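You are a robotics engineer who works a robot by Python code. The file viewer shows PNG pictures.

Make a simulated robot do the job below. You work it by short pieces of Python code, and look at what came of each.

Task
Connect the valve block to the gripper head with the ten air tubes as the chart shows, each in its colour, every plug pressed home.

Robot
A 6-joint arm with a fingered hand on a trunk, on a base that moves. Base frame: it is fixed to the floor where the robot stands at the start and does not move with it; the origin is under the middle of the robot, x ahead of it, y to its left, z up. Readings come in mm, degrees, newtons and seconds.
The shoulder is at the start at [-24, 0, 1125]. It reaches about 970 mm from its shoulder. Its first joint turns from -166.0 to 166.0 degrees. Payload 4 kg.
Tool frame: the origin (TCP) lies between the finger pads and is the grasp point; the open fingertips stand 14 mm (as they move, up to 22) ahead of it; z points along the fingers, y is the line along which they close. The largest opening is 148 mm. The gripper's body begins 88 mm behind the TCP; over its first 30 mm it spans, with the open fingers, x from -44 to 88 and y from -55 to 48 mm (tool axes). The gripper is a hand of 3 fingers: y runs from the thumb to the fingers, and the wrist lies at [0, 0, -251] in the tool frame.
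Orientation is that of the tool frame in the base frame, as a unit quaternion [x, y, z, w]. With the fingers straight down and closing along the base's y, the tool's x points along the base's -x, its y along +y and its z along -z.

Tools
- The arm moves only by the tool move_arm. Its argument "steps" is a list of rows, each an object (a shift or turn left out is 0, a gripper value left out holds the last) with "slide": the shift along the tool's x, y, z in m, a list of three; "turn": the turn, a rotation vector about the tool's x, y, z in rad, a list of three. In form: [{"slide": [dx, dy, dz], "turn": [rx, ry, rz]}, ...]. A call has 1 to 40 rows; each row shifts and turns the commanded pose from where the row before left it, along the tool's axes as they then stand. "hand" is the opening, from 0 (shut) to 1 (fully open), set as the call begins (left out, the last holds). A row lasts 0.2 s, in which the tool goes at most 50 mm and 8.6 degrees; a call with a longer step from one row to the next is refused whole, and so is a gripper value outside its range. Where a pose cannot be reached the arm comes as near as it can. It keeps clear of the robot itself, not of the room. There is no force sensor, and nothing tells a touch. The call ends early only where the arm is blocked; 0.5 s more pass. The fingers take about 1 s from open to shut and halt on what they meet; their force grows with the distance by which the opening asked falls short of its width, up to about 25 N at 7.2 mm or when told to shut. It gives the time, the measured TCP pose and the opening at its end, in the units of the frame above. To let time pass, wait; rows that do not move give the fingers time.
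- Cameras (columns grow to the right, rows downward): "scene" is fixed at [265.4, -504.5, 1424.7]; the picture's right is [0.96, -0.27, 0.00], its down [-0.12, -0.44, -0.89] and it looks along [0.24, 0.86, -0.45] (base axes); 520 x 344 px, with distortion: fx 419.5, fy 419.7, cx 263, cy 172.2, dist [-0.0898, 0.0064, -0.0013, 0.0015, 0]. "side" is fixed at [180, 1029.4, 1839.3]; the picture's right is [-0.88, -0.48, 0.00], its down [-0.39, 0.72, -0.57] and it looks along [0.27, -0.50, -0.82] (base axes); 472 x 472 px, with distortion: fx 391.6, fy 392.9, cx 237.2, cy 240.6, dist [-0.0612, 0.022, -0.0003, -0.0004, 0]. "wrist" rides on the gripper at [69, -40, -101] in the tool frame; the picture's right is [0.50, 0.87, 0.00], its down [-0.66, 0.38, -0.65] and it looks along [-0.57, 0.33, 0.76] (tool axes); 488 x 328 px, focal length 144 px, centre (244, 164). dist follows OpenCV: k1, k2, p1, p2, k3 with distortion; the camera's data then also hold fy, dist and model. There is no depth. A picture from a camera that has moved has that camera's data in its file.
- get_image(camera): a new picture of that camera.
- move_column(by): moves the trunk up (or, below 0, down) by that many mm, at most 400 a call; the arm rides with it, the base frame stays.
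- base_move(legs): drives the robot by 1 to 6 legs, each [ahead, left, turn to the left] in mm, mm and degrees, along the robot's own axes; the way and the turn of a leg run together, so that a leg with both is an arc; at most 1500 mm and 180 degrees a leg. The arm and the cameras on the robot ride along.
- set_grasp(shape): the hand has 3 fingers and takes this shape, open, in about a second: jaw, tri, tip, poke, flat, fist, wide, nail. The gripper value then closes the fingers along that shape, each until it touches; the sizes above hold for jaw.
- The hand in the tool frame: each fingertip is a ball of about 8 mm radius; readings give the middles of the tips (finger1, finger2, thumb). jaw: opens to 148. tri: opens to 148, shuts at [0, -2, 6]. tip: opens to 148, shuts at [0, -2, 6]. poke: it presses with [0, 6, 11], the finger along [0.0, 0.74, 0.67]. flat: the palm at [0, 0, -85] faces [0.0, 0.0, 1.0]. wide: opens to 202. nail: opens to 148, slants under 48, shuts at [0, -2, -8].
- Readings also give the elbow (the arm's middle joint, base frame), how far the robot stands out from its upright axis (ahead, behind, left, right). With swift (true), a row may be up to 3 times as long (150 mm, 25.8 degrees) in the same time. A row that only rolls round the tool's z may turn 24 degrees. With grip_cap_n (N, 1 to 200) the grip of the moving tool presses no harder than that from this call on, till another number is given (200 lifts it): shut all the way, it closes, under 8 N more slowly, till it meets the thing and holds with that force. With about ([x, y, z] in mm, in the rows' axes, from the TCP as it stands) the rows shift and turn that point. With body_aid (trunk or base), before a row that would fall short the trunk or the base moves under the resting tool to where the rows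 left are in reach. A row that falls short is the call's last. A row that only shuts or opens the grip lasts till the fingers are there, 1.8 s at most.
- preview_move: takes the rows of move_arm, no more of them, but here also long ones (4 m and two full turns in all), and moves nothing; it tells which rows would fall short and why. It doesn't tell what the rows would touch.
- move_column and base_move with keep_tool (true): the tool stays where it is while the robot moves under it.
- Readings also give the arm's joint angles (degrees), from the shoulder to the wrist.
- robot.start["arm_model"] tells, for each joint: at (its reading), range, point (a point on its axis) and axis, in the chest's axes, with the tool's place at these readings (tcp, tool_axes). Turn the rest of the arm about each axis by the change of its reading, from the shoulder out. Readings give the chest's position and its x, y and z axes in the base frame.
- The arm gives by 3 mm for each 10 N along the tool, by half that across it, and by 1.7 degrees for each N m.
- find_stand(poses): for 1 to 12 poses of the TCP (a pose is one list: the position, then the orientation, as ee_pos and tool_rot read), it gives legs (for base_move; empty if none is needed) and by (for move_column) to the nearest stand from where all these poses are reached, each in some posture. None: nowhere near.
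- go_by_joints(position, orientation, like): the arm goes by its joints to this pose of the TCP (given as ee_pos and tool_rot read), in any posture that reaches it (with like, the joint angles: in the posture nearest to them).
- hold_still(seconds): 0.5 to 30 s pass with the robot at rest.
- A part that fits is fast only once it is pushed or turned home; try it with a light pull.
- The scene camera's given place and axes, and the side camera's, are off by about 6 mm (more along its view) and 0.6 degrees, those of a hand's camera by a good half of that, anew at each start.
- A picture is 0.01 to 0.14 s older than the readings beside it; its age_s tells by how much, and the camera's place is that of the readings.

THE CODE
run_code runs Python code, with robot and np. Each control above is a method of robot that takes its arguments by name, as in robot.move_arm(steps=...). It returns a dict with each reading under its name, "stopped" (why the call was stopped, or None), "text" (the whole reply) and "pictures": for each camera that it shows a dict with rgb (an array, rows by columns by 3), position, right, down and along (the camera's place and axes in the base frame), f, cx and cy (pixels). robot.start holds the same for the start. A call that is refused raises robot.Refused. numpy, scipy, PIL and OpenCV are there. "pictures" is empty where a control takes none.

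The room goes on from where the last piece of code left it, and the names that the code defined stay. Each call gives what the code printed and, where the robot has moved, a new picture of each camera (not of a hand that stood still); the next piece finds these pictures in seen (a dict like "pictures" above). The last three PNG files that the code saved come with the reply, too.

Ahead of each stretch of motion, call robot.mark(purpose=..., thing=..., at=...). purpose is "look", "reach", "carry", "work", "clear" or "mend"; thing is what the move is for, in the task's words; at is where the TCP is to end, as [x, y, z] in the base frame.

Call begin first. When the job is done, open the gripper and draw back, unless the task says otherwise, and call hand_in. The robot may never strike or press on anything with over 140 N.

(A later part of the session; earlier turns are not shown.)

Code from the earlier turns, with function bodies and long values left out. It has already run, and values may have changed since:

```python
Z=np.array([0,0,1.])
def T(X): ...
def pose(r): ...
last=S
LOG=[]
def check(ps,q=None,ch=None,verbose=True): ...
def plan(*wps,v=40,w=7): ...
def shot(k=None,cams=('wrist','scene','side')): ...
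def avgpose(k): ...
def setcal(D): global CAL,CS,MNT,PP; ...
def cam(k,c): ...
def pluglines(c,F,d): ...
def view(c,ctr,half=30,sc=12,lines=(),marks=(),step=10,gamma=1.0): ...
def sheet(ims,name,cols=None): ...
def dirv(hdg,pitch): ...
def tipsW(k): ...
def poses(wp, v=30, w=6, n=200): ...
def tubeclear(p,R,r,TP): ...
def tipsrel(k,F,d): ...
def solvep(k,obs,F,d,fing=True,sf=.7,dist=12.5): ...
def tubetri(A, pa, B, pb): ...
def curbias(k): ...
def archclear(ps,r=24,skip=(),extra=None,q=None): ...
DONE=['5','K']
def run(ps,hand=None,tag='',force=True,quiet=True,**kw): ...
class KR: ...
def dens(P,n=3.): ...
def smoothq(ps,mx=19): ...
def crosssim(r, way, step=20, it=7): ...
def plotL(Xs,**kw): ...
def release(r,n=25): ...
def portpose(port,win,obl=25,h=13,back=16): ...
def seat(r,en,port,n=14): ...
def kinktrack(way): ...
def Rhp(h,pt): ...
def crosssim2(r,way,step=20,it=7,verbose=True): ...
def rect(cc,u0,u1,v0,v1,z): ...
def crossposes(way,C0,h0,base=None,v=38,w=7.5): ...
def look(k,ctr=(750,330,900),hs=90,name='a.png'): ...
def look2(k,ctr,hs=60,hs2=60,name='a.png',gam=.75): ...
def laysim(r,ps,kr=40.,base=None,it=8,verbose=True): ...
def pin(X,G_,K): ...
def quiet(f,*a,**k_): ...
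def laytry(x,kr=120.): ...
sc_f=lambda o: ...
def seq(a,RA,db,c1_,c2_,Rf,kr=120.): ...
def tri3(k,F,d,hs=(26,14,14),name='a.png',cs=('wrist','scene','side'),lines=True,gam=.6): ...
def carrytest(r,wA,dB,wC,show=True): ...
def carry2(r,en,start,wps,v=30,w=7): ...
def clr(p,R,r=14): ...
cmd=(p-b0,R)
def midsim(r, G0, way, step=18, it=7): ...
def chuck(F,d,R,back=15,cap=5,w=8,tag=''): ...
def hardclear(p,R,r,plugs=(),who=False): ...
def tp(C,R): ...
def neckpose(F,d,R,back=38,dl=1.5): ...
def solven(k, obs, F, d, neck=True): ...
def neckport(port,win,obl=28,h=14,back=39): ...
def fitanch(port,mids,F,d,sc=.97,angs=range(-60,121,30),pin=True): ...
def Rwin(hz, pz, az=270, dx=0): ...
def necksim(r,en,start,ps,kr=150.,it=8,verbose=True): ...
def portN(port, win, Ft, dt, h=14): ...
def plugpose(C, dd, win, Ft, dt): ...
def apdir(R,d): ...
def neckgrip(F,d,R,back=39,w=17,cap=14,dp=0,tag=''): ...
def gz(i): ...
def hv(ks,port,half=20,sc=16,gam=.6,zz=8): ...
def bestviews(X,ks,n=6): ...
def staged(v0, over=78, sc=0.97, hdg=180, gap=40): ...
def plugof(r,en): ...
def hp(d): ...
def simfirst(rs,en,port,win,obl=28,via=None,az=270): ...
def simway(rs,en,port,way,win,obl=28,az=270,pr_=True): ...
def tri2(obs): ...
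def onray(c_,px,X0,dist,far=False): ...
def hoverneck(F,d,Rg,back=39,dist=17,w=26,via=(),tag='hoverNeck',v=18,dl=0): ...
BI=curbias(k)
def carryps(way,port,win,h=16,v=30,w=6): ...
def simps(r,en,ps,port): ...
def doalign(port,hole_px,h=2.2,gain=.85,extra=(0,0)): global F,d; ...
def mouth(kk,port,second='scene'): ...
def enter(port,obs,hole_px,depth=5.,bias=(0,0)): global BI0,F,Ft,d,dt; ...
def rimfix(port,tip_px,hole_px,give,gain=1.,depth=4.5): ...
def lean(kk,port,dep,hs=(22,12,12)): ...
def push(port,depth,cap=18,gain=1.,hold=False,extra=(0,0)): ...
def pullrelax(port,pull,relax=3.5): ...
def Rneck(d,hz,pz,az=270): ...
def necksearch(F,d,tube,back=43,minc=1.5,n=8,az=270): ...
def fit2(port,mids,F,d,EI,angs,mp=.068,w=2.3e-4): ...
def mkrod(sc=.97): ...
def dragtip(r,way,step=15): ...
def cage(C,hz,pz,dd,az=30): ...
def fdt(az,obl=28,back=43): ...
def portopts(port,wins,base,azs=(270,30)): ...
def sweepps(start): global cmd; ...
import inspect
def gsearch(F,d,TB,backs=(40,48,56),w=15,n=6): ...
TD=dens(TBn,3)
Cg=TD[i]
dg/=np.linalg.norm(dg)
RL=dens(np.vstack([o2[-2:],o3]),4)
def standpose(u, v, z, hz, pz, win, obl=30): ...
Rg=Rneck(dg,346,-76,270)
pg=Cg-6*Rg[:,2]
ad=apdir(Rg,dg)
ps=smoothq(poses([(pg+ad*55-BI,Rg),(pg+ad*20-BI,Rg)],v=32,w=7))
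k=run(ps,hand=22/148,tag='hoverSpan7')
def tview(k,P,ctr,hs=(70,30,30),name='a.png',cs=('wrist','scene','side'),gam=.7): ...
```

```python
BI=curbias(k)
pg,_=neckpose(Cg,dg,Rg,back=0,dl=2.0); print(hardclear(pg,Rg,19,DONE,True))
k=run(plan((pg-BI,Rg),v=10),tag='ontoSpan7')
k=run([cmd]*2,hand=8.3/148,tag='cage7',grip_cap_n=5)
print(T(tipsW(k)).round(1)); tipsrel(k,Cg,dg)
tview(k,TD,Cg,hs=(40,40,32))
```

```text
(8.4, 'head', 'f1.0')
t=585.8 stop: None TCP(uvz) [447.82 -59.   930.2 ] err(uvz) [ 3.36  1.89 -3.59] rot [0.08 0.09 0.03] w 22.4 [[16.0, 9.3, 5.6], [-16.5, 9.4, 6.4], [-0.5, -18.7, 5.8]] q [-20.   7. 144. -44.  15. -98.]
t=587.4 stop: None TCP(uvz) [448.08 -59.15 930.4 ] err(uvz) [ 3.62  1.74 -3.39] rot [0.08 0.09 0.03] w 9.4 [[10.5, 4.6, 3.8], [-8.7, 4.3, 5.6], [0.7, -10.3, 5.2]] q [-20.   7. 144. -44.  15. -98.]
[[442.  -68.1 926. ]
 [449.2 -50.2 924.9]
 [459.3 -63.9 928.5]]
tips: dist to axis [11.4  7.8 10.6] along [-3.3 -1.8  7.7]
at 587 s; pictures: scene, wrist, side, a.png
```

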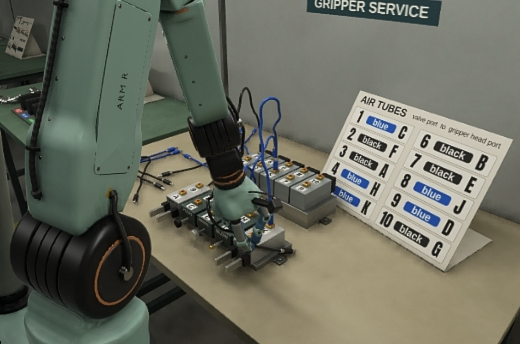

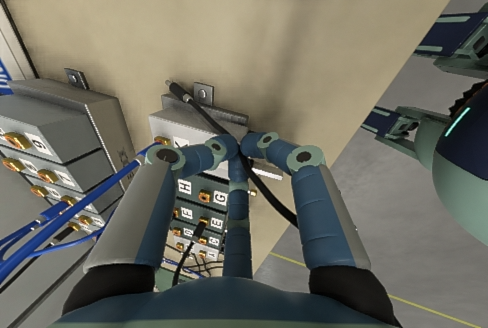

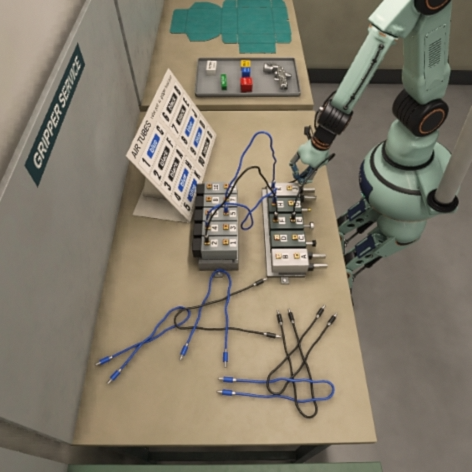

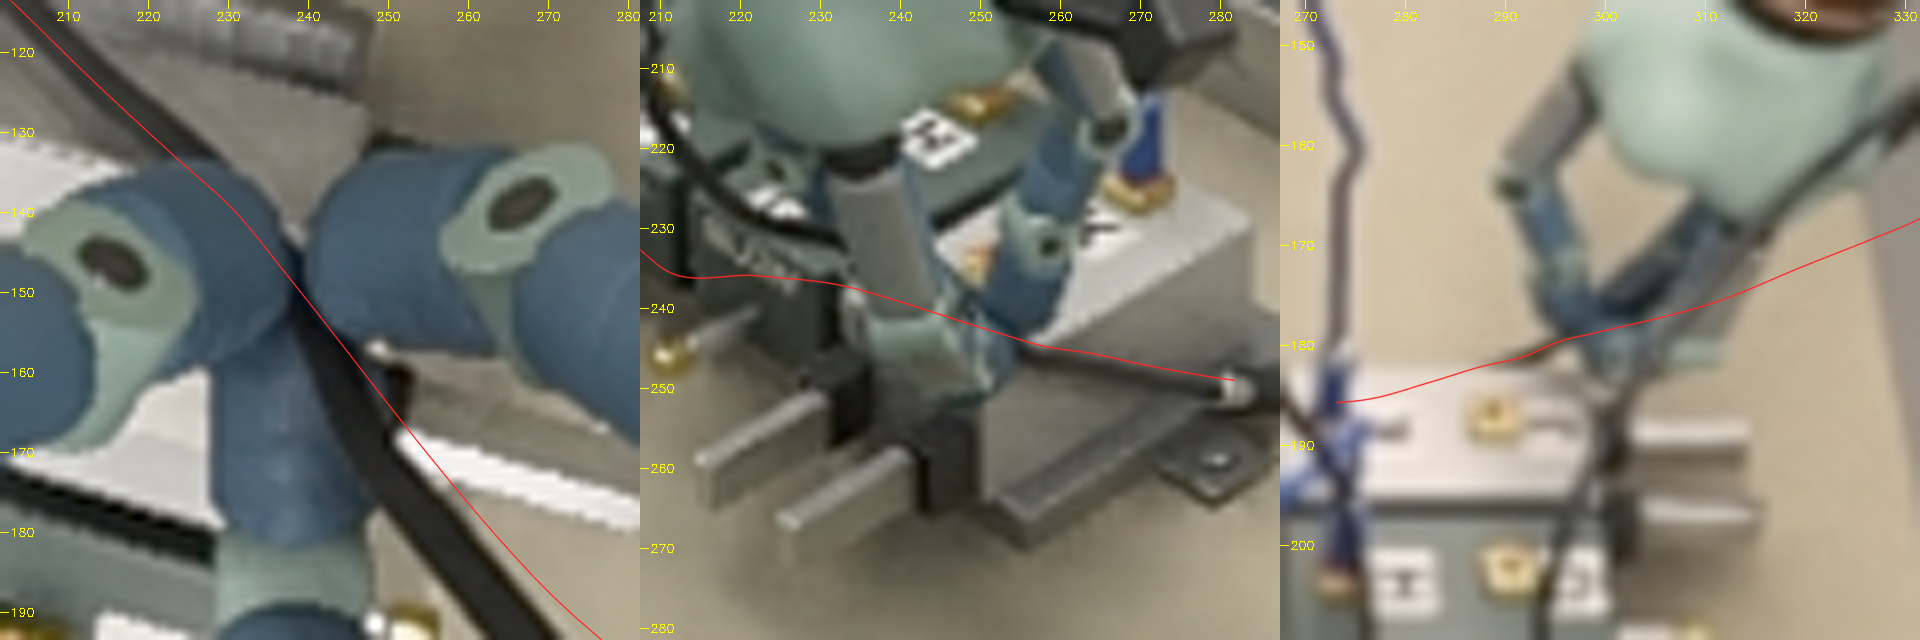

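```python
print([kk for kk in last.keys()])
def tiprad(k):
    r=LOG[k]['r']; p,R=pose(r); t=(tipsW(k)-avgpose(k)[0])@avgpose(k)[1]; c=t.mean(0); return np.linalg.norm(t-c,axis=1).mean(), [np.linalg.norm(t[i]-t[(i+1)%3]).round(1) for i in range(3)],c.round(1)
seenk=set()
for kk,L in enumerate(LOG):
    try:
        r=L['r']; w_=[v for n,v in r.items() if 'open' in n or 'width' in n][0]
        if w_<19 and (L['tag'][:6]) not in seenk or ('Neck' in L['tag'] and w_<19):
            seenk.add(L['tag'][:6]); a=tiprad(kk); print(kk,L['tag'],w_,round(a[0],1),list(map(float,a[1])),a[2])
    except Exception as e: pass
```

```text
['stopped', 'text', 'time', 'ee_pos', 'tool_rot', 'grip_width', 'shape', 'fingertips', 'joint angles', 'elbow', "joints allow a turn about the tool's z of", 'trunk travel left (down, up)', 'robot x, y, heading', 'stands out', 'chest position', 'chest axes', 'pictures']
5 close 5.0 8.1 [19.8, 13.3, 10.0] [0.1 0.3 3.8]
7 pinch 13.3 10.6 [23.1, 15.2, 17.1] [ 0.2 -0.1  3.3]
8 lift 12.7 11.2 [23.6, 16.9, 17.9] [ 0.  -0.2  4. ]
9 carry 9.9 13.4 [23.9, 22.8, 23.2] [0.5 0.1 5.9]
10 base 9.9 13.4 [23.9, 22.8, 23.2] [0.5 0.1 5.9]
17 raise 11.4 13.9 [23.7, 24.3, 23.9] [-0.  -0.4  6. ]
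22 downB 18.6 16.9 [30.1, 29.3, 28.3] [0.1 0.2 6. ]
32 slide 11.3 13.4 [22.4, 23.8, 23.3] [ 0.3 -0.3  6.1]
38 shutN 16.1 15.0 [24.5, 26.1, 27.2] [ 0.6 -0.1 -8.8]
47 grip 12.3 11.5 [17.2, 22.8, 19.8] [-1.1 -1.6  4.8]
50 wait 0.2 6.3 [11.1, 10.5, 11.0] [0.4 0.1 6.2]
55 pull 0.0 7.4 [12.7, 13.3, 12.3] [-0.2 -0.3 -7.6]
60 R1 out 1 13.2 13.0 [16.9, 25.5, 24.7] [ 0.5 -0.5 -9.5]
62 R1 lay 13.5 12.6 [16.9, 24.8, 23.7] [ 0.3 -1.1 -9.1]
68 chuck 12.0 12.9 [21.9, 22.9, 22.1] [-0.6 -0.7  5.6]
69 hoverK 11.5 13.2 [22.0, 23.3, 23.5] [-0.2 -0.1  6. ]
70 alignK 11.4 13.2 [22.0, 23.3, 23.5] [-0.2 -0.1  6. ]
71 insK 10.3 12.4 [20.7, 22.5, 21.0] [0.4 0.9 5.6]
76 pressK 11.2 11.3 [19.8, 20.3, 18.5] [0.1 1.  4.9]
77 pullK 9.6 12.1 [20.2, 22.0, 20.5] [-0.5 -0.6  5.5]
83 shutX 15.3 13.4 [24.2, 19.5, 25.8] [ 1.1 -0.9  4.2]
84 edgeB 14.2 11.9 [23.7, 15.7, 22.5] [ 1.1 -1.3  3.6]
92 chuckB 10.2 12.6 [23.0, 21.9, 20.4] [-0.4  0.9  5.8]
93 hover5 9.3 12.0 [22.4, 21.1, 19.1] [0.1 0.2 5.6]
94 align5 9.3 12.0 [22.4, 21.1, 19.1] [0.1 0.2 5.6]
95 ins5 9.1 12.0 [22.4, 21.1, 19.1] [0.1 0.2 5.6]
96 press5 9.0 11.4 [21.6, 19.9, 17.7] [0.3 0.8 5.3]
97 pull5 8.2 11.6 [22.2, 19.8, 18.3] [0.5 0.2 5.8]
103 edgeA 13.1 11.4 [22.4, 13.4, 23.2] [ 1.8 -0.1  4.3]
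109 liftA 0.1 7.2 [12.9, 11.7, 12.7] [-0.3  0.7  6.2]
113 edge 15.8 13.0 [17.4, 26.0, 24.2] [-1.  -0.7  4.9]
119 hoverH 9.7 11.9 [24.6, 19.4, 17.8] [0.1 1.6 5.3]
120 alignH 8.9 11.5 [22.0, 19.3, 18.2] [-0.8  1.6  5.7]
121 insH 0.0 6.6 [12.1, 11.3, 10.8] [-0.1  0.6  6.1]
132 liftN 16.1 15.8 [28.2, 28.2, 25.9] [-0.6 -0.7 -8.2]
138 chuck0 10.7 13.3 [24.2, 23.0, 22.1] [0.  0.2 5.8]
139 pullout 10.6 12.4 [23.7, 19.8, 20.9] [0.2 0.  5.8]
143 unload 10.7 13.1 [24.4, 22.4, 21.6] [-0.1  1.2  6.1]
147 pressH 11.5 11.5 [22.9, 19.2, 17.8] [-0.2  2.   4.6]
148 pullH 9.2 11.8 [23.1, 19.7, 18.7] [ 0.2 -0.2  5.8]
154 cage 0.0 9.8 [19.0, 17.3, 14.8] [-0.5  0.2  7.7]
155 tubecarry 0.0 9.4 [19.0, 16.1, 13.7] [-0.5  0.7  7.7]
162 hover4 12.8 13.4 [24.0, 21.3, 24.3] [0.7 1.  4.8]
163 align4 12.8 13.4 [24.0, 21.3, 24.3] [0.7 1.  4.8]
164 ins4 12.5 13.2 [24.7, 20.9, 22.9] [0.6 0.1 5.1]
167 press4 13.2 12.0 [22.1, 18.8, 21.2] [0.4 1.8 3.9]
168 pull4 11.7 11.8 [22.4, 18.9, 19.9] [1.  0.8 4.5]
178 lift4a 15.1 14.4 [23.9, 24.7, 26.2] [ 0.2 -0.1 -8.5]
179 lift4b 13.5 13.4 [21.3, 23.5, 24.8] [ 0.2 -1.3 -8.9]
180 lift4c 13.2 13.4 [21.5, 23.3, 24.9] [ 0.6 -0.7 -9.5]
181 layA 12.8 13.3 [21.4, 22.5, 25.3] [ 0.9 -0.8 -9.3]
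183 layC 12.2 12.9 [22.0, 20.9, 24.3] [ 1.  -1.1 -8.5]
184 layD 12.6 13.2 [22.4, 21.7, 24.3] [ 0.9 -0.9 -8.7]
188 chuckF 9.5 12.2 [24.1, 20.5, 19.1] [-1.1  1.4  5.2]
189 carryF1 10.2 12.8 [24.1, 21.6, 20.7] [-0.6  2.4  5.4]
194 shutTube 0.0 9.8 [19.1, 15.3, 16.5] [1.  1.3 6.9]
195 swingTube 0.0 9.5 [19.0, 15.3, 15.3] [0.9 0.8 7.1]
202 alignF 7.8 11.9 [20.5, 20.6, 20.5] [0.2 0.1 5.9]
204 ontoNeck 16.9 16.4 [27.8, 28.6, 28.6] [-0.5 -0.6  6.1]
205 shutNeck 0.0 8.7 [17.3, 14.8, 13.1] [-0.6 -1.2  7.5]
208 insF 0.0 7.7 [15.7, 14.4, 9.8] [-0.9 -0.8  6.9]
210 pressF 0.0 7.6 [15.9, 14.4, 9.2] [-1.1  0.2  6.1]
211 pullF 0.0 7.5 [15.0, 14.5, 9.4] [-0.9 -0.5  6.9]
218 ontoNeck 15.5 9.8 [16.7, 17.9, 16.1] [-0.6  0.3  3.6]
219 shutNeck 11.2 7.9 [12.0, 17.6, 11.5] [-1.9 -0.1  2.8]
220 reopen 17.4 17.8 [30.5, 30.5, 31.7] [0.2 0.2 6.3]
221 ontoNeck 17.5 17.5 [30.5, 29.7, 30.7] [0.3 0.6 5.8]
222 shutNeck 0.1 8.0 [12.5, 17.0, 12.0] [-0.9  0.1  7.4]
223 lift2 0.1 7.6 [11.2, 16.6, 11.9] [-1.3  0.   7.2]
224 to2 0.1 7.6 [11.2, 16.6, 11.9] [-1.3  0.   7.2]
225 align2 0.1 7.6 [11.2, 16.6, 11.9] [-1.3  0.   7.2]
226 in2 0.1 7.6 [11.2, 16.6, 11.9] [-1.3  0.   7.2]
227 slide2 0.1 7.6 [11.2, 16.6, 11.9] [-1.3  0.   7.2]
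228 in2b 0.1 7.0 [11.2, 14.9, 10.3] [-1.4  0.6  7.3]
229 in2c 0.1 6.9 [10.7, 14.2, 11.2] [-1.5 -0.1  7.2]
230 press2 0.1 7.0 [10.7, 14.5, 11.2] [-1.4 -0.2  7.1]
231 pull2 0.1 6.8 [10.6, 14.6, 10.2] [-1.2  0.7  7.4]
232 pull2b 0.1 6.8 [10.6, 14.6, 10.2] [-1.2  0.7  7.4]
233 pull2c 0.1 6.9 [10.6, 14.8, 10.6] [-1.3  0.6  7. ]
234 clear2 0.1 6.9 [10.6, 14.8, 10.6] [-1.3  0.6  7. ]
236 in2d 0.1 6.9 [10.6, 14.8, 10.6] [-1.3  0.6  7. ]
237 in2e 0.1 6.9 [10.6, 14.8, 10.6] [-1.3  0.6  7. ]
240 pull2d 0.1 6.9 [11.0, 14.8, 10.3] [-1.3  0.4  6.9]
241 relax2 0.1 6.9 [11.0, 14.8, 10.3] [-1.3  0.4  6.9]
244 in2f 0.1 6.0 [9.0, 13.4, 8.9] [-1.8  1.3  6.5]
253 shutK 2.5 10.0 [17.7, 16.8, 17.5] [ 0.1 -0.4 -6.9]
254 liftK 1.8 10.5 [18.7, 16.8, 19.3] [ 0.4  0.1 -7. ]
255 hangK 1.7 10.7 [17.9, 18.2, 19.3] [ 0.6  0.8 -7.1]
256 carryK 1.5 10.7 [17.9, 18.2, 19.3] [ 0.6  0.8 -7.1]
258 layK 1.0 10.0 [16.5, 17.7, 17.6] [ 0.6  0.2 -6.8]
265 ontoNeck 15.9 15.4 [26.4, 25.2, 28.3] [ 0.7 -1.4  5.4]
266 shutNeck 0.0 8.4 [16.6, 13.1, 14.0] [-0.3 -0.9  6.4]
267 toE 0.0 8.4 [16.6, 13.4, 13.7] [-0.4 -0.3  6.5]
268 alignE 0.0 8.1 [15.4, 12.9, 13.7] [-0.  -0.3  6.5]
269 inE 0.0 7.5 [15.3, 12.2, 11.5] [0.3 0.4 6.6]
270 rimE 0.0 7.5 [15.3, 12.2, 11.5] [0.3 0.4 6.6]
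271 pushE 0.0 6.8 [13.5, 11.7, 10.0] [-0.5  0.6  6.1]
274 pullE 0.0 7.3 [15.0, 11.4, 11.7] [-0.1 -0.6  6.9]
275 relaxE 0.0 7.9 [16.3, 12.4, 12.4] [ 0.  -0.3  7.3]
281 cage7 9.4 10.5 [19.3, 17.4, 17.9] [ 0.8 -0.5  4.9]
at 587 s; pictures: none, as the robot has not moved
```

```python
wp=[standpose(488,-98,980,335,-55,150),standpose(540,-148,1003,320,-86,125)]
robot.mark(purpose='carry',thing='black tube for port 7',at=list(map(float,wp[-1][0])))
ps=smoothq(poses([(p_-BI,R_) for p_,R_ in wp],v=22,w=6)); check(ps)
k=run(ps,tag='stand7'); print(tiprad(k))
G=tipsW(k).mean(0); print(T(G).round(1))
tview(k,None,G-70*Z,hs=(64,50,40))
```

```text
rows 12 ik True margin 4 maxdq 14 min|j5| 16 clear 47 head:fing q [  12.   21.  103.   21.   69. -149.]
t=590.2 stop: None TCP(uvz) [ 542.07 -149.74 1009.9 ] err(uvz) [ 4.76  3.13 -2.19] rot [ 0.03 -0.06  0.34] w 7.1 [[10.3, 5.1, 6.3], [-10.6, 5.7, 6.3], [0.7, -10.3, 5.2]] q [  12.   22.  102.   21.   69. -149.]
(np.float64(11.298403127956755), [np.float64(20.9), np.float64(19.6), np.float64(18.2)], array([0.1, 0.2, 5.9]))
[ 540.5 -148.1 1004.1]
at 590 s; pictures: scene, wrist, side, a.png
```

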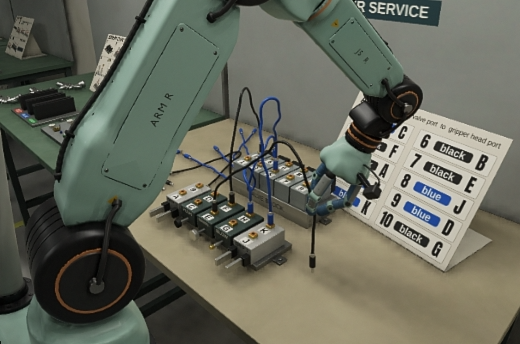

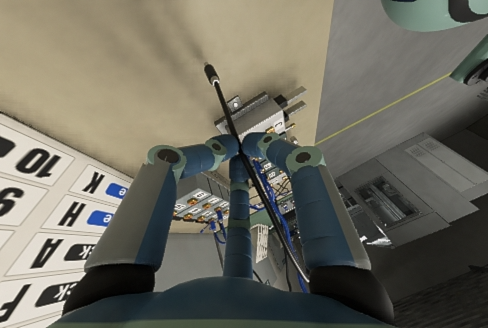

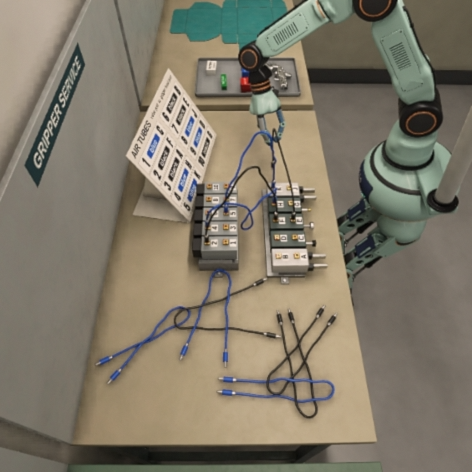

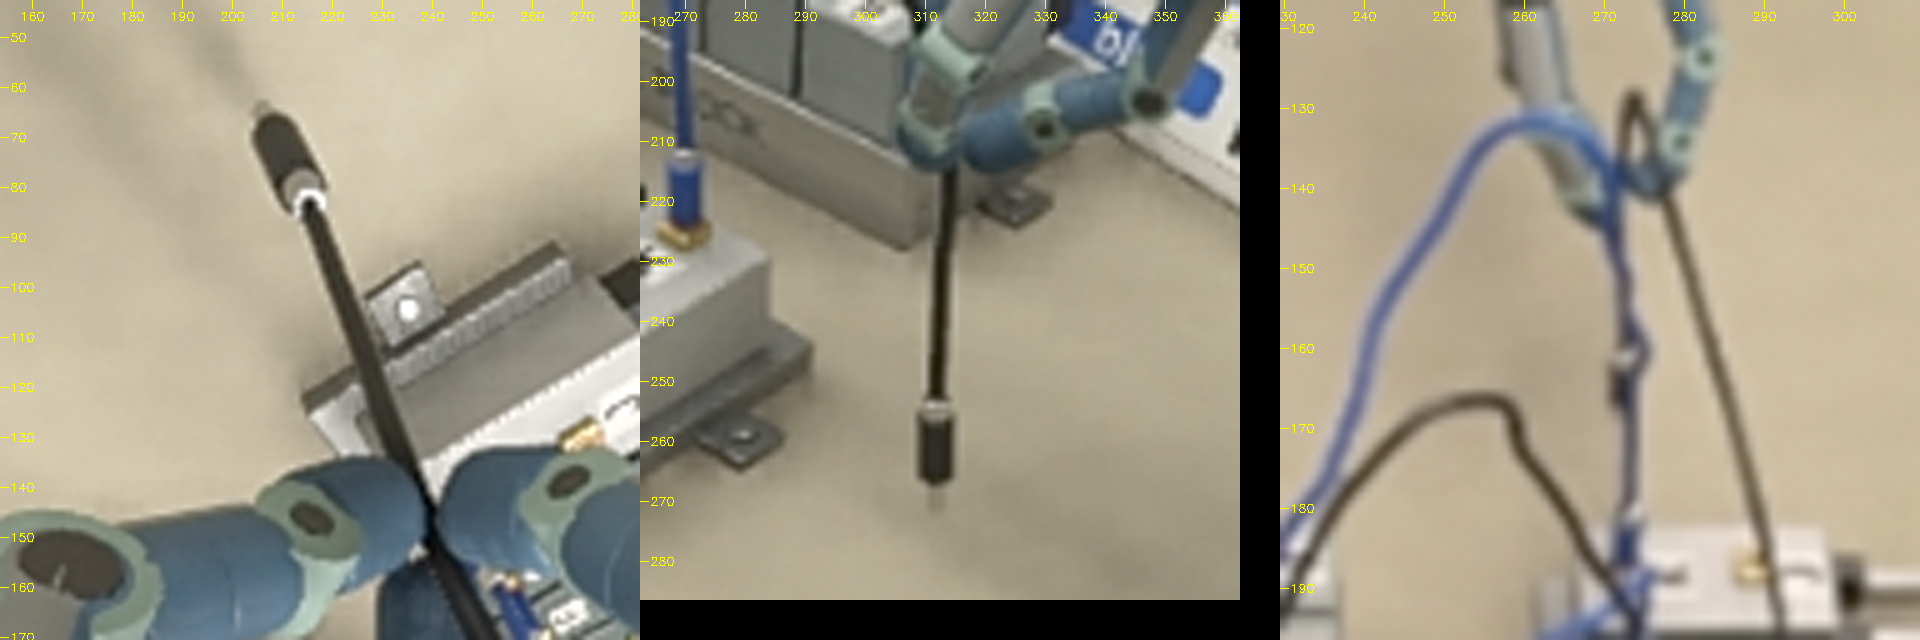

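```python
F,d=solvep(k,[('wrist','tip',(206,63.5)),('wrist','front',(208.5,70)),('wrist','end',(215.3,84)),('scene','tip',(311.8,271.3)),('scene','front',(311.8,266)),('scene','end',(311.6,252.7))],G-128*Z,-Z,fing=False)
print(T(F).round(1),hp(d),'tip',T(F+14*d).round(1),'grip->front',np.linalg.norm(G-F).round(1),hp((F-G)/np.linalg.norm(F-G)))
```

```text
res [-0.8  0.5 -0.2 -1.  -0.  -0.2 -0.5  0.7 -0.6 -0.9 -0.1 -0.6]
[ 529.4 -158.7  874.3] (250, -84) tip [ 528.9 -160.1  860.4] grip->front 130.8 (224, -83)
at 590 s; pictures: none, as the robot has not moved
```

```python
tipX=F+14*d; ax=(tipX-G)/np.linalg.norm(tipX-G)
robot.mark(purpose='work',thing='black tube: slide the fingers down to its plug',at=list(map(float,cmd[0]+BI+ax*98)))
k=run(plan((cmd[0]+ax*40,cmd[1]),v=10),tag='slide7a'); print(tiprad(k)); G=tipsW(k).mean(0)
tview(k,None,G-50*Z,hs=(64,50,40))
```

```text
t=592.2 stop: None TCP(uvz) [ 538.   -156.17  968.  ] err(uvz) [ 3.89  0.03 -4.35] rot [ 0.03 -0.06  0.34] w 8.1 [[9.9, 5.3, 6.2], [-12.4, 6.8, 7.5], [0.3, -11.8, 5.8]] q [  12.   25.  104.   22.   64. -151.]
(np.float64(12.43218894157703), [np.float64(22.4), np.float64(22.6), np.float64(19.6)], array([-0.7,  0.1,  6.5]))
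at 592 s; pictures: scene, wrist, side, a.png
```

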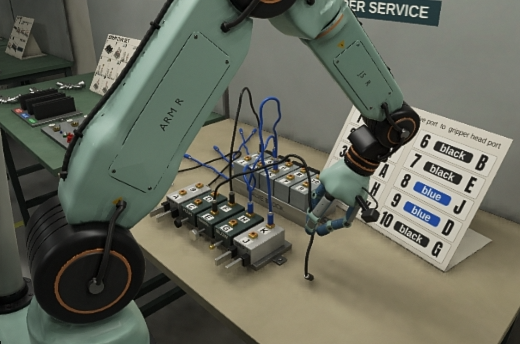

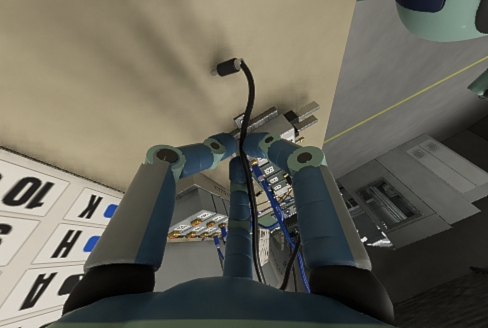

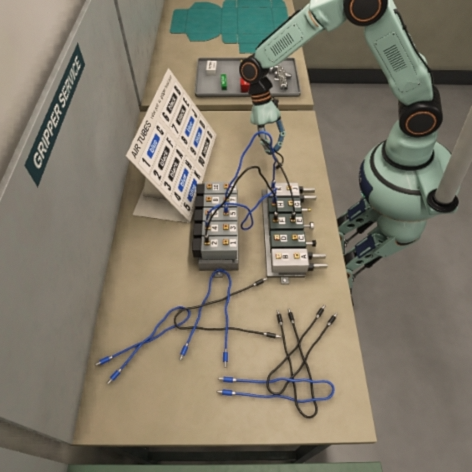

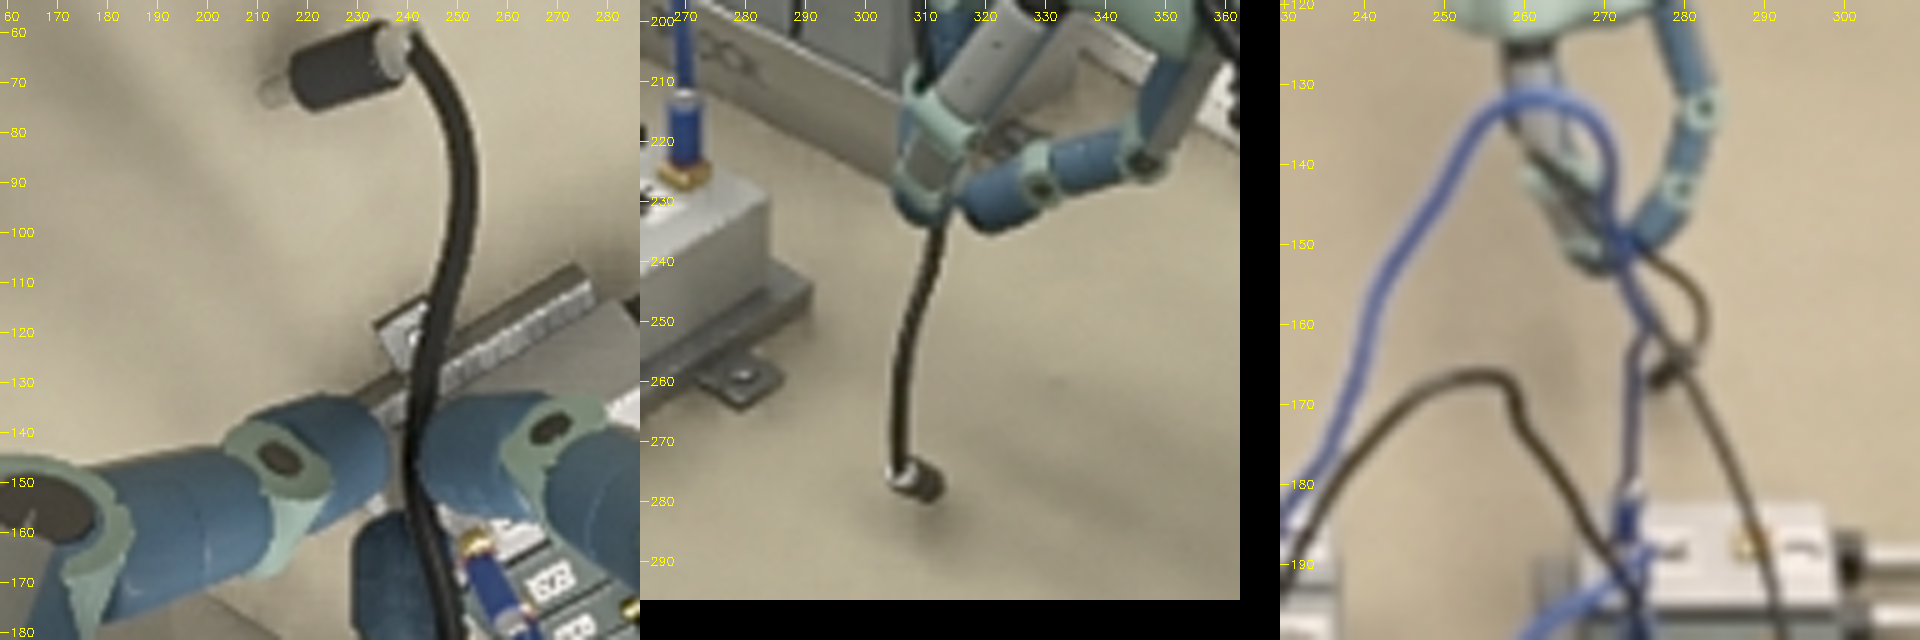

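```python
k=run(plan((cmd[0]-ax*8,cmd[1]),v=3),hand=11.6/148,tag='slide7b',grip_cap_n=5); print(tiprad(k)); G=tipsW(k).mean(0)
tview(k,None,G-50*Z,hs=(64,50,40))
```

```text
t=593.7 stop: None TCP(uvz) [ 540.51 -154.36  975.8 ] err(uvz) [ 5.75  1.17 -4.5 ] rot [ 0.03 -0.06  0.34] w 11.5 [[13.3, 7.7, 6.1], [-10.5, 7.0, 4.4], [-0.4, -14.4, 6.9]] q [  12.   25.  104.   22.   65. -151.]
(np.float64(14.179050683540913), [np.float64(23.9), np.float64(23.8), np.float64(26.0)], array([0.8, 0.1, 5.8]))
at 594 s; pictures: scene, wrist, side, a.png
```

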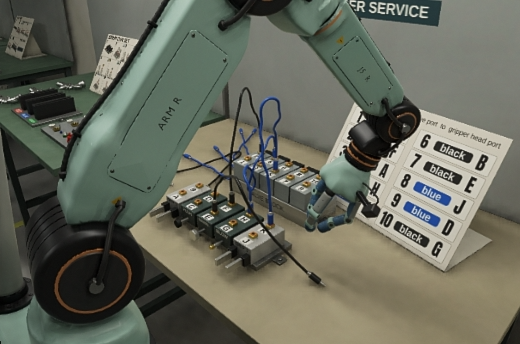

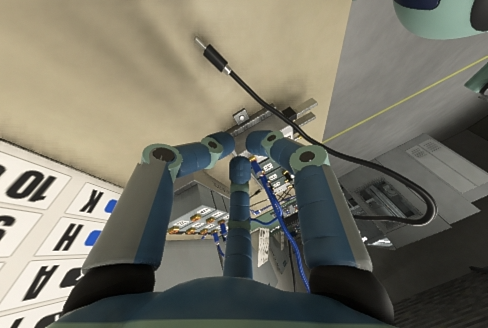

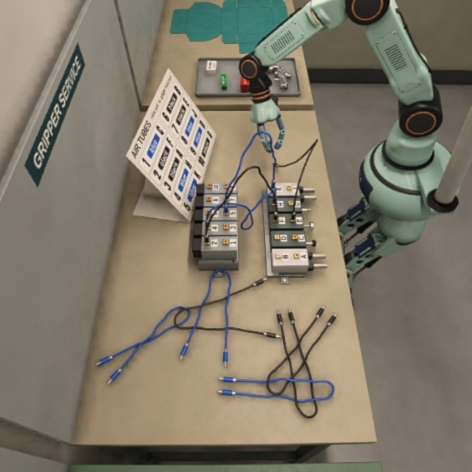

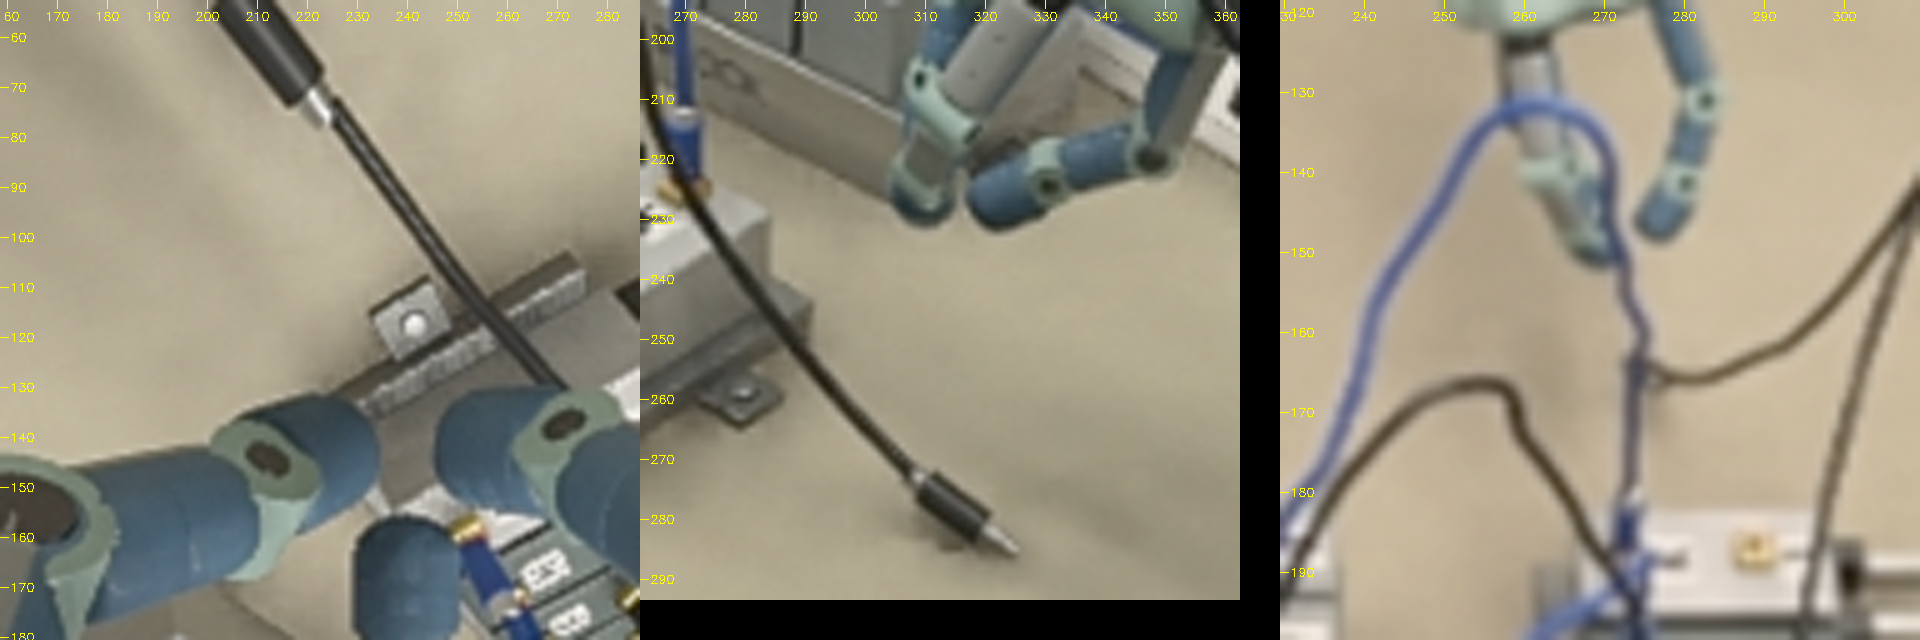

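```python
shot(k); cw=cam(k,'wrist'); cs=cam(k,'scene'); ci=cam(k,'side')
X=tri2([(cw,(206,58)),(cs,(314.5,278.5))])
tview(k,None,X,hs=(40,24,24))
```

```text
[ 522.9 -176.4  853.3] [[2.2, 2.4], [1.3, 0.8]]
at 596 s; pictures: a.png
```

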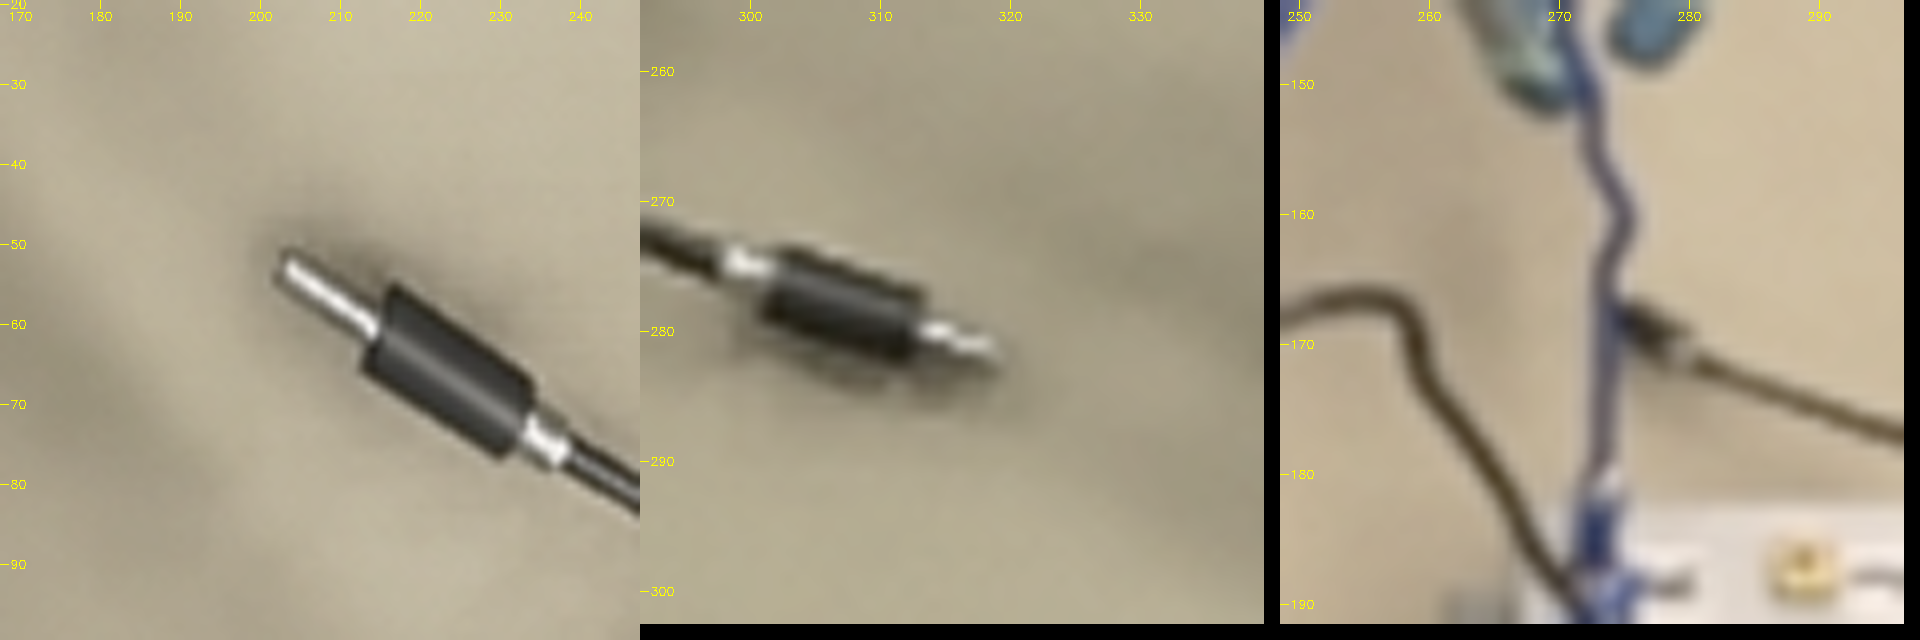

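```python
F,d=solvep(k,[('wrist','tip',(202.8,52.5)),('wrist','front',(214.5,60.5)),('wrist','rear',(232,72)),('wrist','end',(237.7,76)),('scene','tip',(319,282)),('scene','front',(312.5,279.7)),('scene','rear',(301.7,276.2)),('scene','end',(298.2,274.8))],X,dirv(320,-13),fing=False)
print(T(F).round(1),hp(d),'tip',T(F+14*d).round(1),'neck',T(F-42*d).round(1))
look2(k,(440,-70,900),hs=60,hs2=80,name='b.png')
sheet([view(cw,(290,120),120,4,gamma=.7,step=20)],'c.png',1)
```

```text
res [-0.6  0.2 -0.5 -0.4  1.1  0.8 -0.6 -0.8  1.   0.4  0.6  0.5 -1.5 -1.  -0.8 -0.2]
[ 516.8 -173.3  853.9] (304, -16) tip [ 524.3 -184.5  850.1] neck [ 494.1 -139.9  865.4]
at 596 s; pictures: b.png, c.png
```

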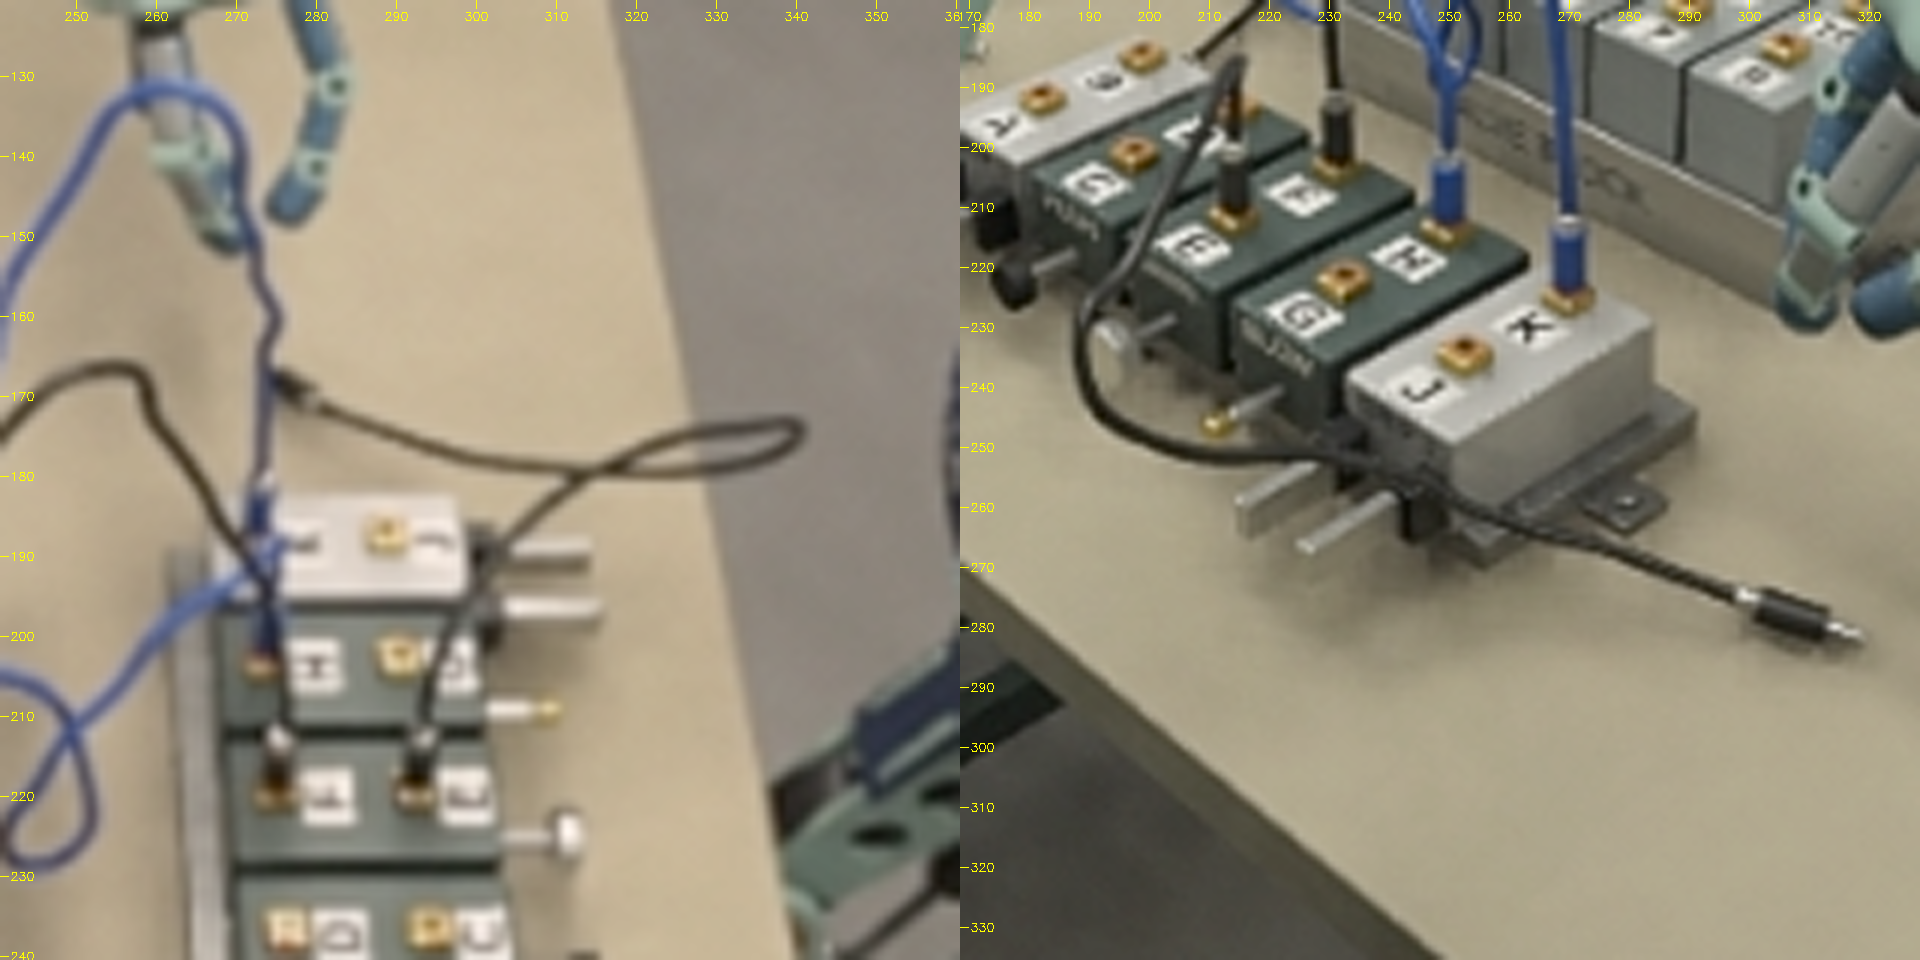

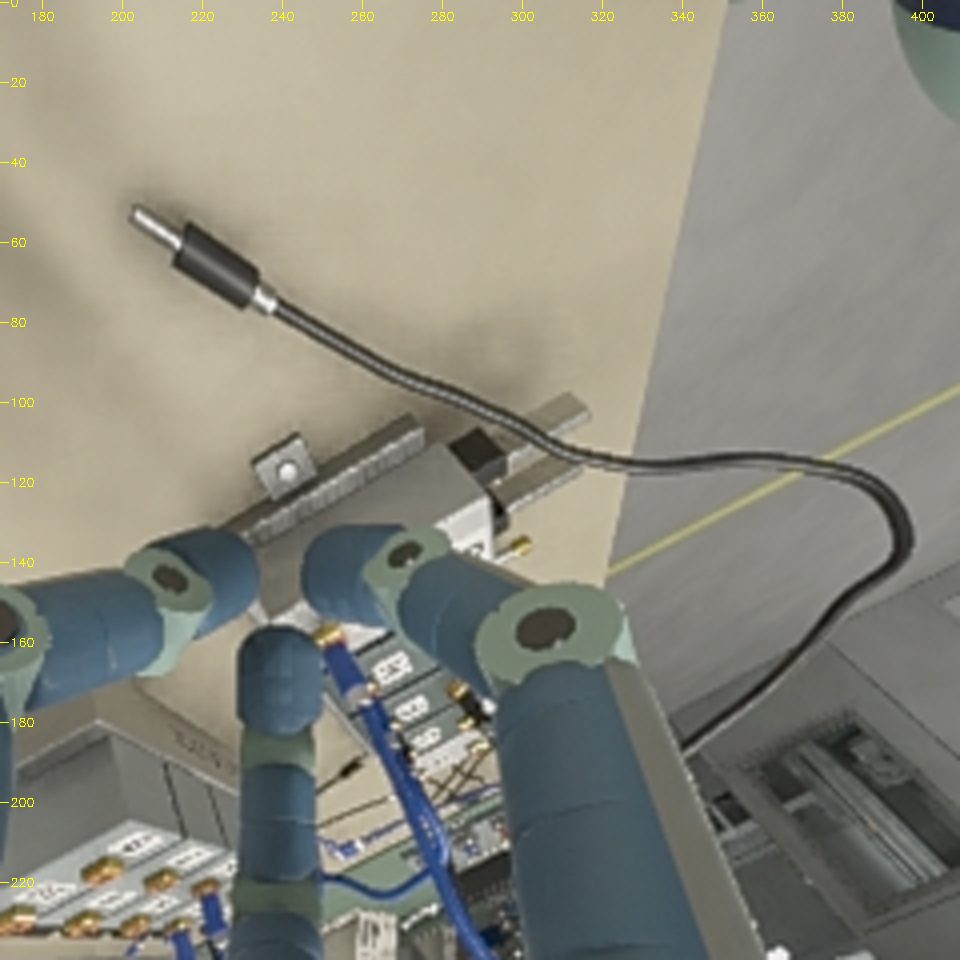

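```python
F=F+Z*2.2; d=dirv(304,-15)
t1=tubetri(cw,[(245,80),(260,89),(280,98),(300,107),(320,114),(345,115),(370,115),(390,122),(396,133),(385,147),(368,163),(345,183)],cs,[(298,274.8),(280,267),(260,260),(245,255.5),(230,252),(210,252),(198,249),(190,242),(189,232),(196,220),(204,202),(213,186)])
TB=dens(np.vstack([F-31*d,t1,PP['E']+Z*70]),4)
for hz,pz in ((304,-52),(304,-56),(304,-60),(314,-58),(324,-58)):
    Rg=Rneck(d,hz,pz,270); pg,_=neckpose(F,d,Rg,back=44,dl=0); ad=apdir(Rg,d)
    ps=smoothq(poses([(pg+ad*55-BI,Rg),(pg+ad*20-BI,Rg),(pg-BI,Rg)],v=25,w=7))
    print(hz,pz,'obl',np.degrees(np.arccos(d@Rg[:,2])).round(),hardclear(pg,Rg,16.5,DONE,True),hardclear(pg,Rg,11,DONE,True),'tube',min(round(tubeclear(p_+BI,R_,18,TB[20:])) for p_,R_ in ps),'arch',min(archclear(ps,18)),end=' '); check(ps)
```

```text
(245, 80) [ 494. -141.  867.] 0.2
(260, 89) [ 481. -124.  876.] 0.2
(280, 98) [ 461. -105.  890.] 0.1
(300, 107) [439. -82. 902.] 0.2
(320, 114) [413. -59. 915.] 0.1
(345, 115) [377. -40. 927.] 0.2
(370, 115) [350. -35. 945.] 0.2
(390, 122) [334. -27. 966.] 0.2
(396, 133) [338. -21. 983.] 0.2
(385, 147) [357. -12. 991.] 0.2
(368, 163) [382.   4. 998.] 0.2
(345, 183) [ 420.   28. 1005.] 0.3
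304 -52 obl 37.0 (-1.1, 'head', 'f1.15') (-0.4, 'head', 'f1.15') tube 9 arch 44 rows 16 ik True margin 6 maxdq 18 min|j5| 31 clear -4 head:fing q [-24.  28. 139. -92.  40. -10.]
304 -56 obl 41.0 (3.0, 'head', 'f1.15') (3.7, 'head', 'f1.15') tube 16 arch 45 rows 16 ik True margin 7 maxdq 17 min|j5| 30 clear 1 head:fing q [-22.  26. 139. -91.  36. -14.]
304 -60 obl 45.0 (4.6, 'table', 'f0.0') (6.0, 'table', 'f0.0') tube 19 arch 46 rows 16 ik True margin 8 maxdq 15 min|j5| 30 clear 4 head:fing q [-19.  24. 139. -88.  31. -20.]
314 -58 obl 44.0 (2.6, 'table', 'f0.0') (4.7, 'table', 'f0.0') tube 17 arch 50 rows 16 ik True margin 2 maxdq 18 min|j5| 23 clear 6 head:fing q [ -19.   24.  143. -104.   32.    2.]
324 -58 obl 46.0 (1.3, 'table', 'f0.0') (3.8, 'table', 'f0.0') tube 19 arch 54 rows 17 ik True margin -2 maxdq 18 min|j5| 17 clear 10 head:fing q [ -17.   23.  147. -121.   32.   20.]
at 596 s; pictures: none, as the robot has not moved
```

```python
Rg=Rneck(d,306,-59,270); pg,_=neckpose(F,d,Rg,back=44,dl=0)
robot.mark(purpose='mend',thing='plug of the black tube for port 7',at=list(map(float,pg)))
k=hoverneck(F,d,Rg,back=44,dist=17,w=22,tag='hoverNeck7',v=25)
print(T(curbias(k)).round(1)); tri3(k,F,d,hs=(40,20,14),cs=('wrist','scene'))
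```

```text
rows 15 hard 7.6 arch 47
t=599.1 stop: None TCP(uvz) [ 491.45 -134.29  888.7 ] err(uvz) [ 6.25  1.79 -3.99] rot [ 0.31  0.05 -0.14] w 20.6 [[15.9, 9.7, 6.3], [-15.1, 9.8, 5.9], [-0.2, -19.0, 6.3]] q [-20.  22. 139. -86.  32. -20.]
[ 5.4  2.1 -3.9]
wrist {'tip': (214.2, 108.0), 'front': (221.4, 116.1), 'rear': (234.7, 131.4), 'end': (238.9, 136.1)}
scene {'tip': (319.4, 281.2), 'front': (312.8, 279.0), 'rear': (301.2, 275.2), 'end': (297.9, 274.0)}
at 599 s; pictures: scene, wrist, side, a.png
```

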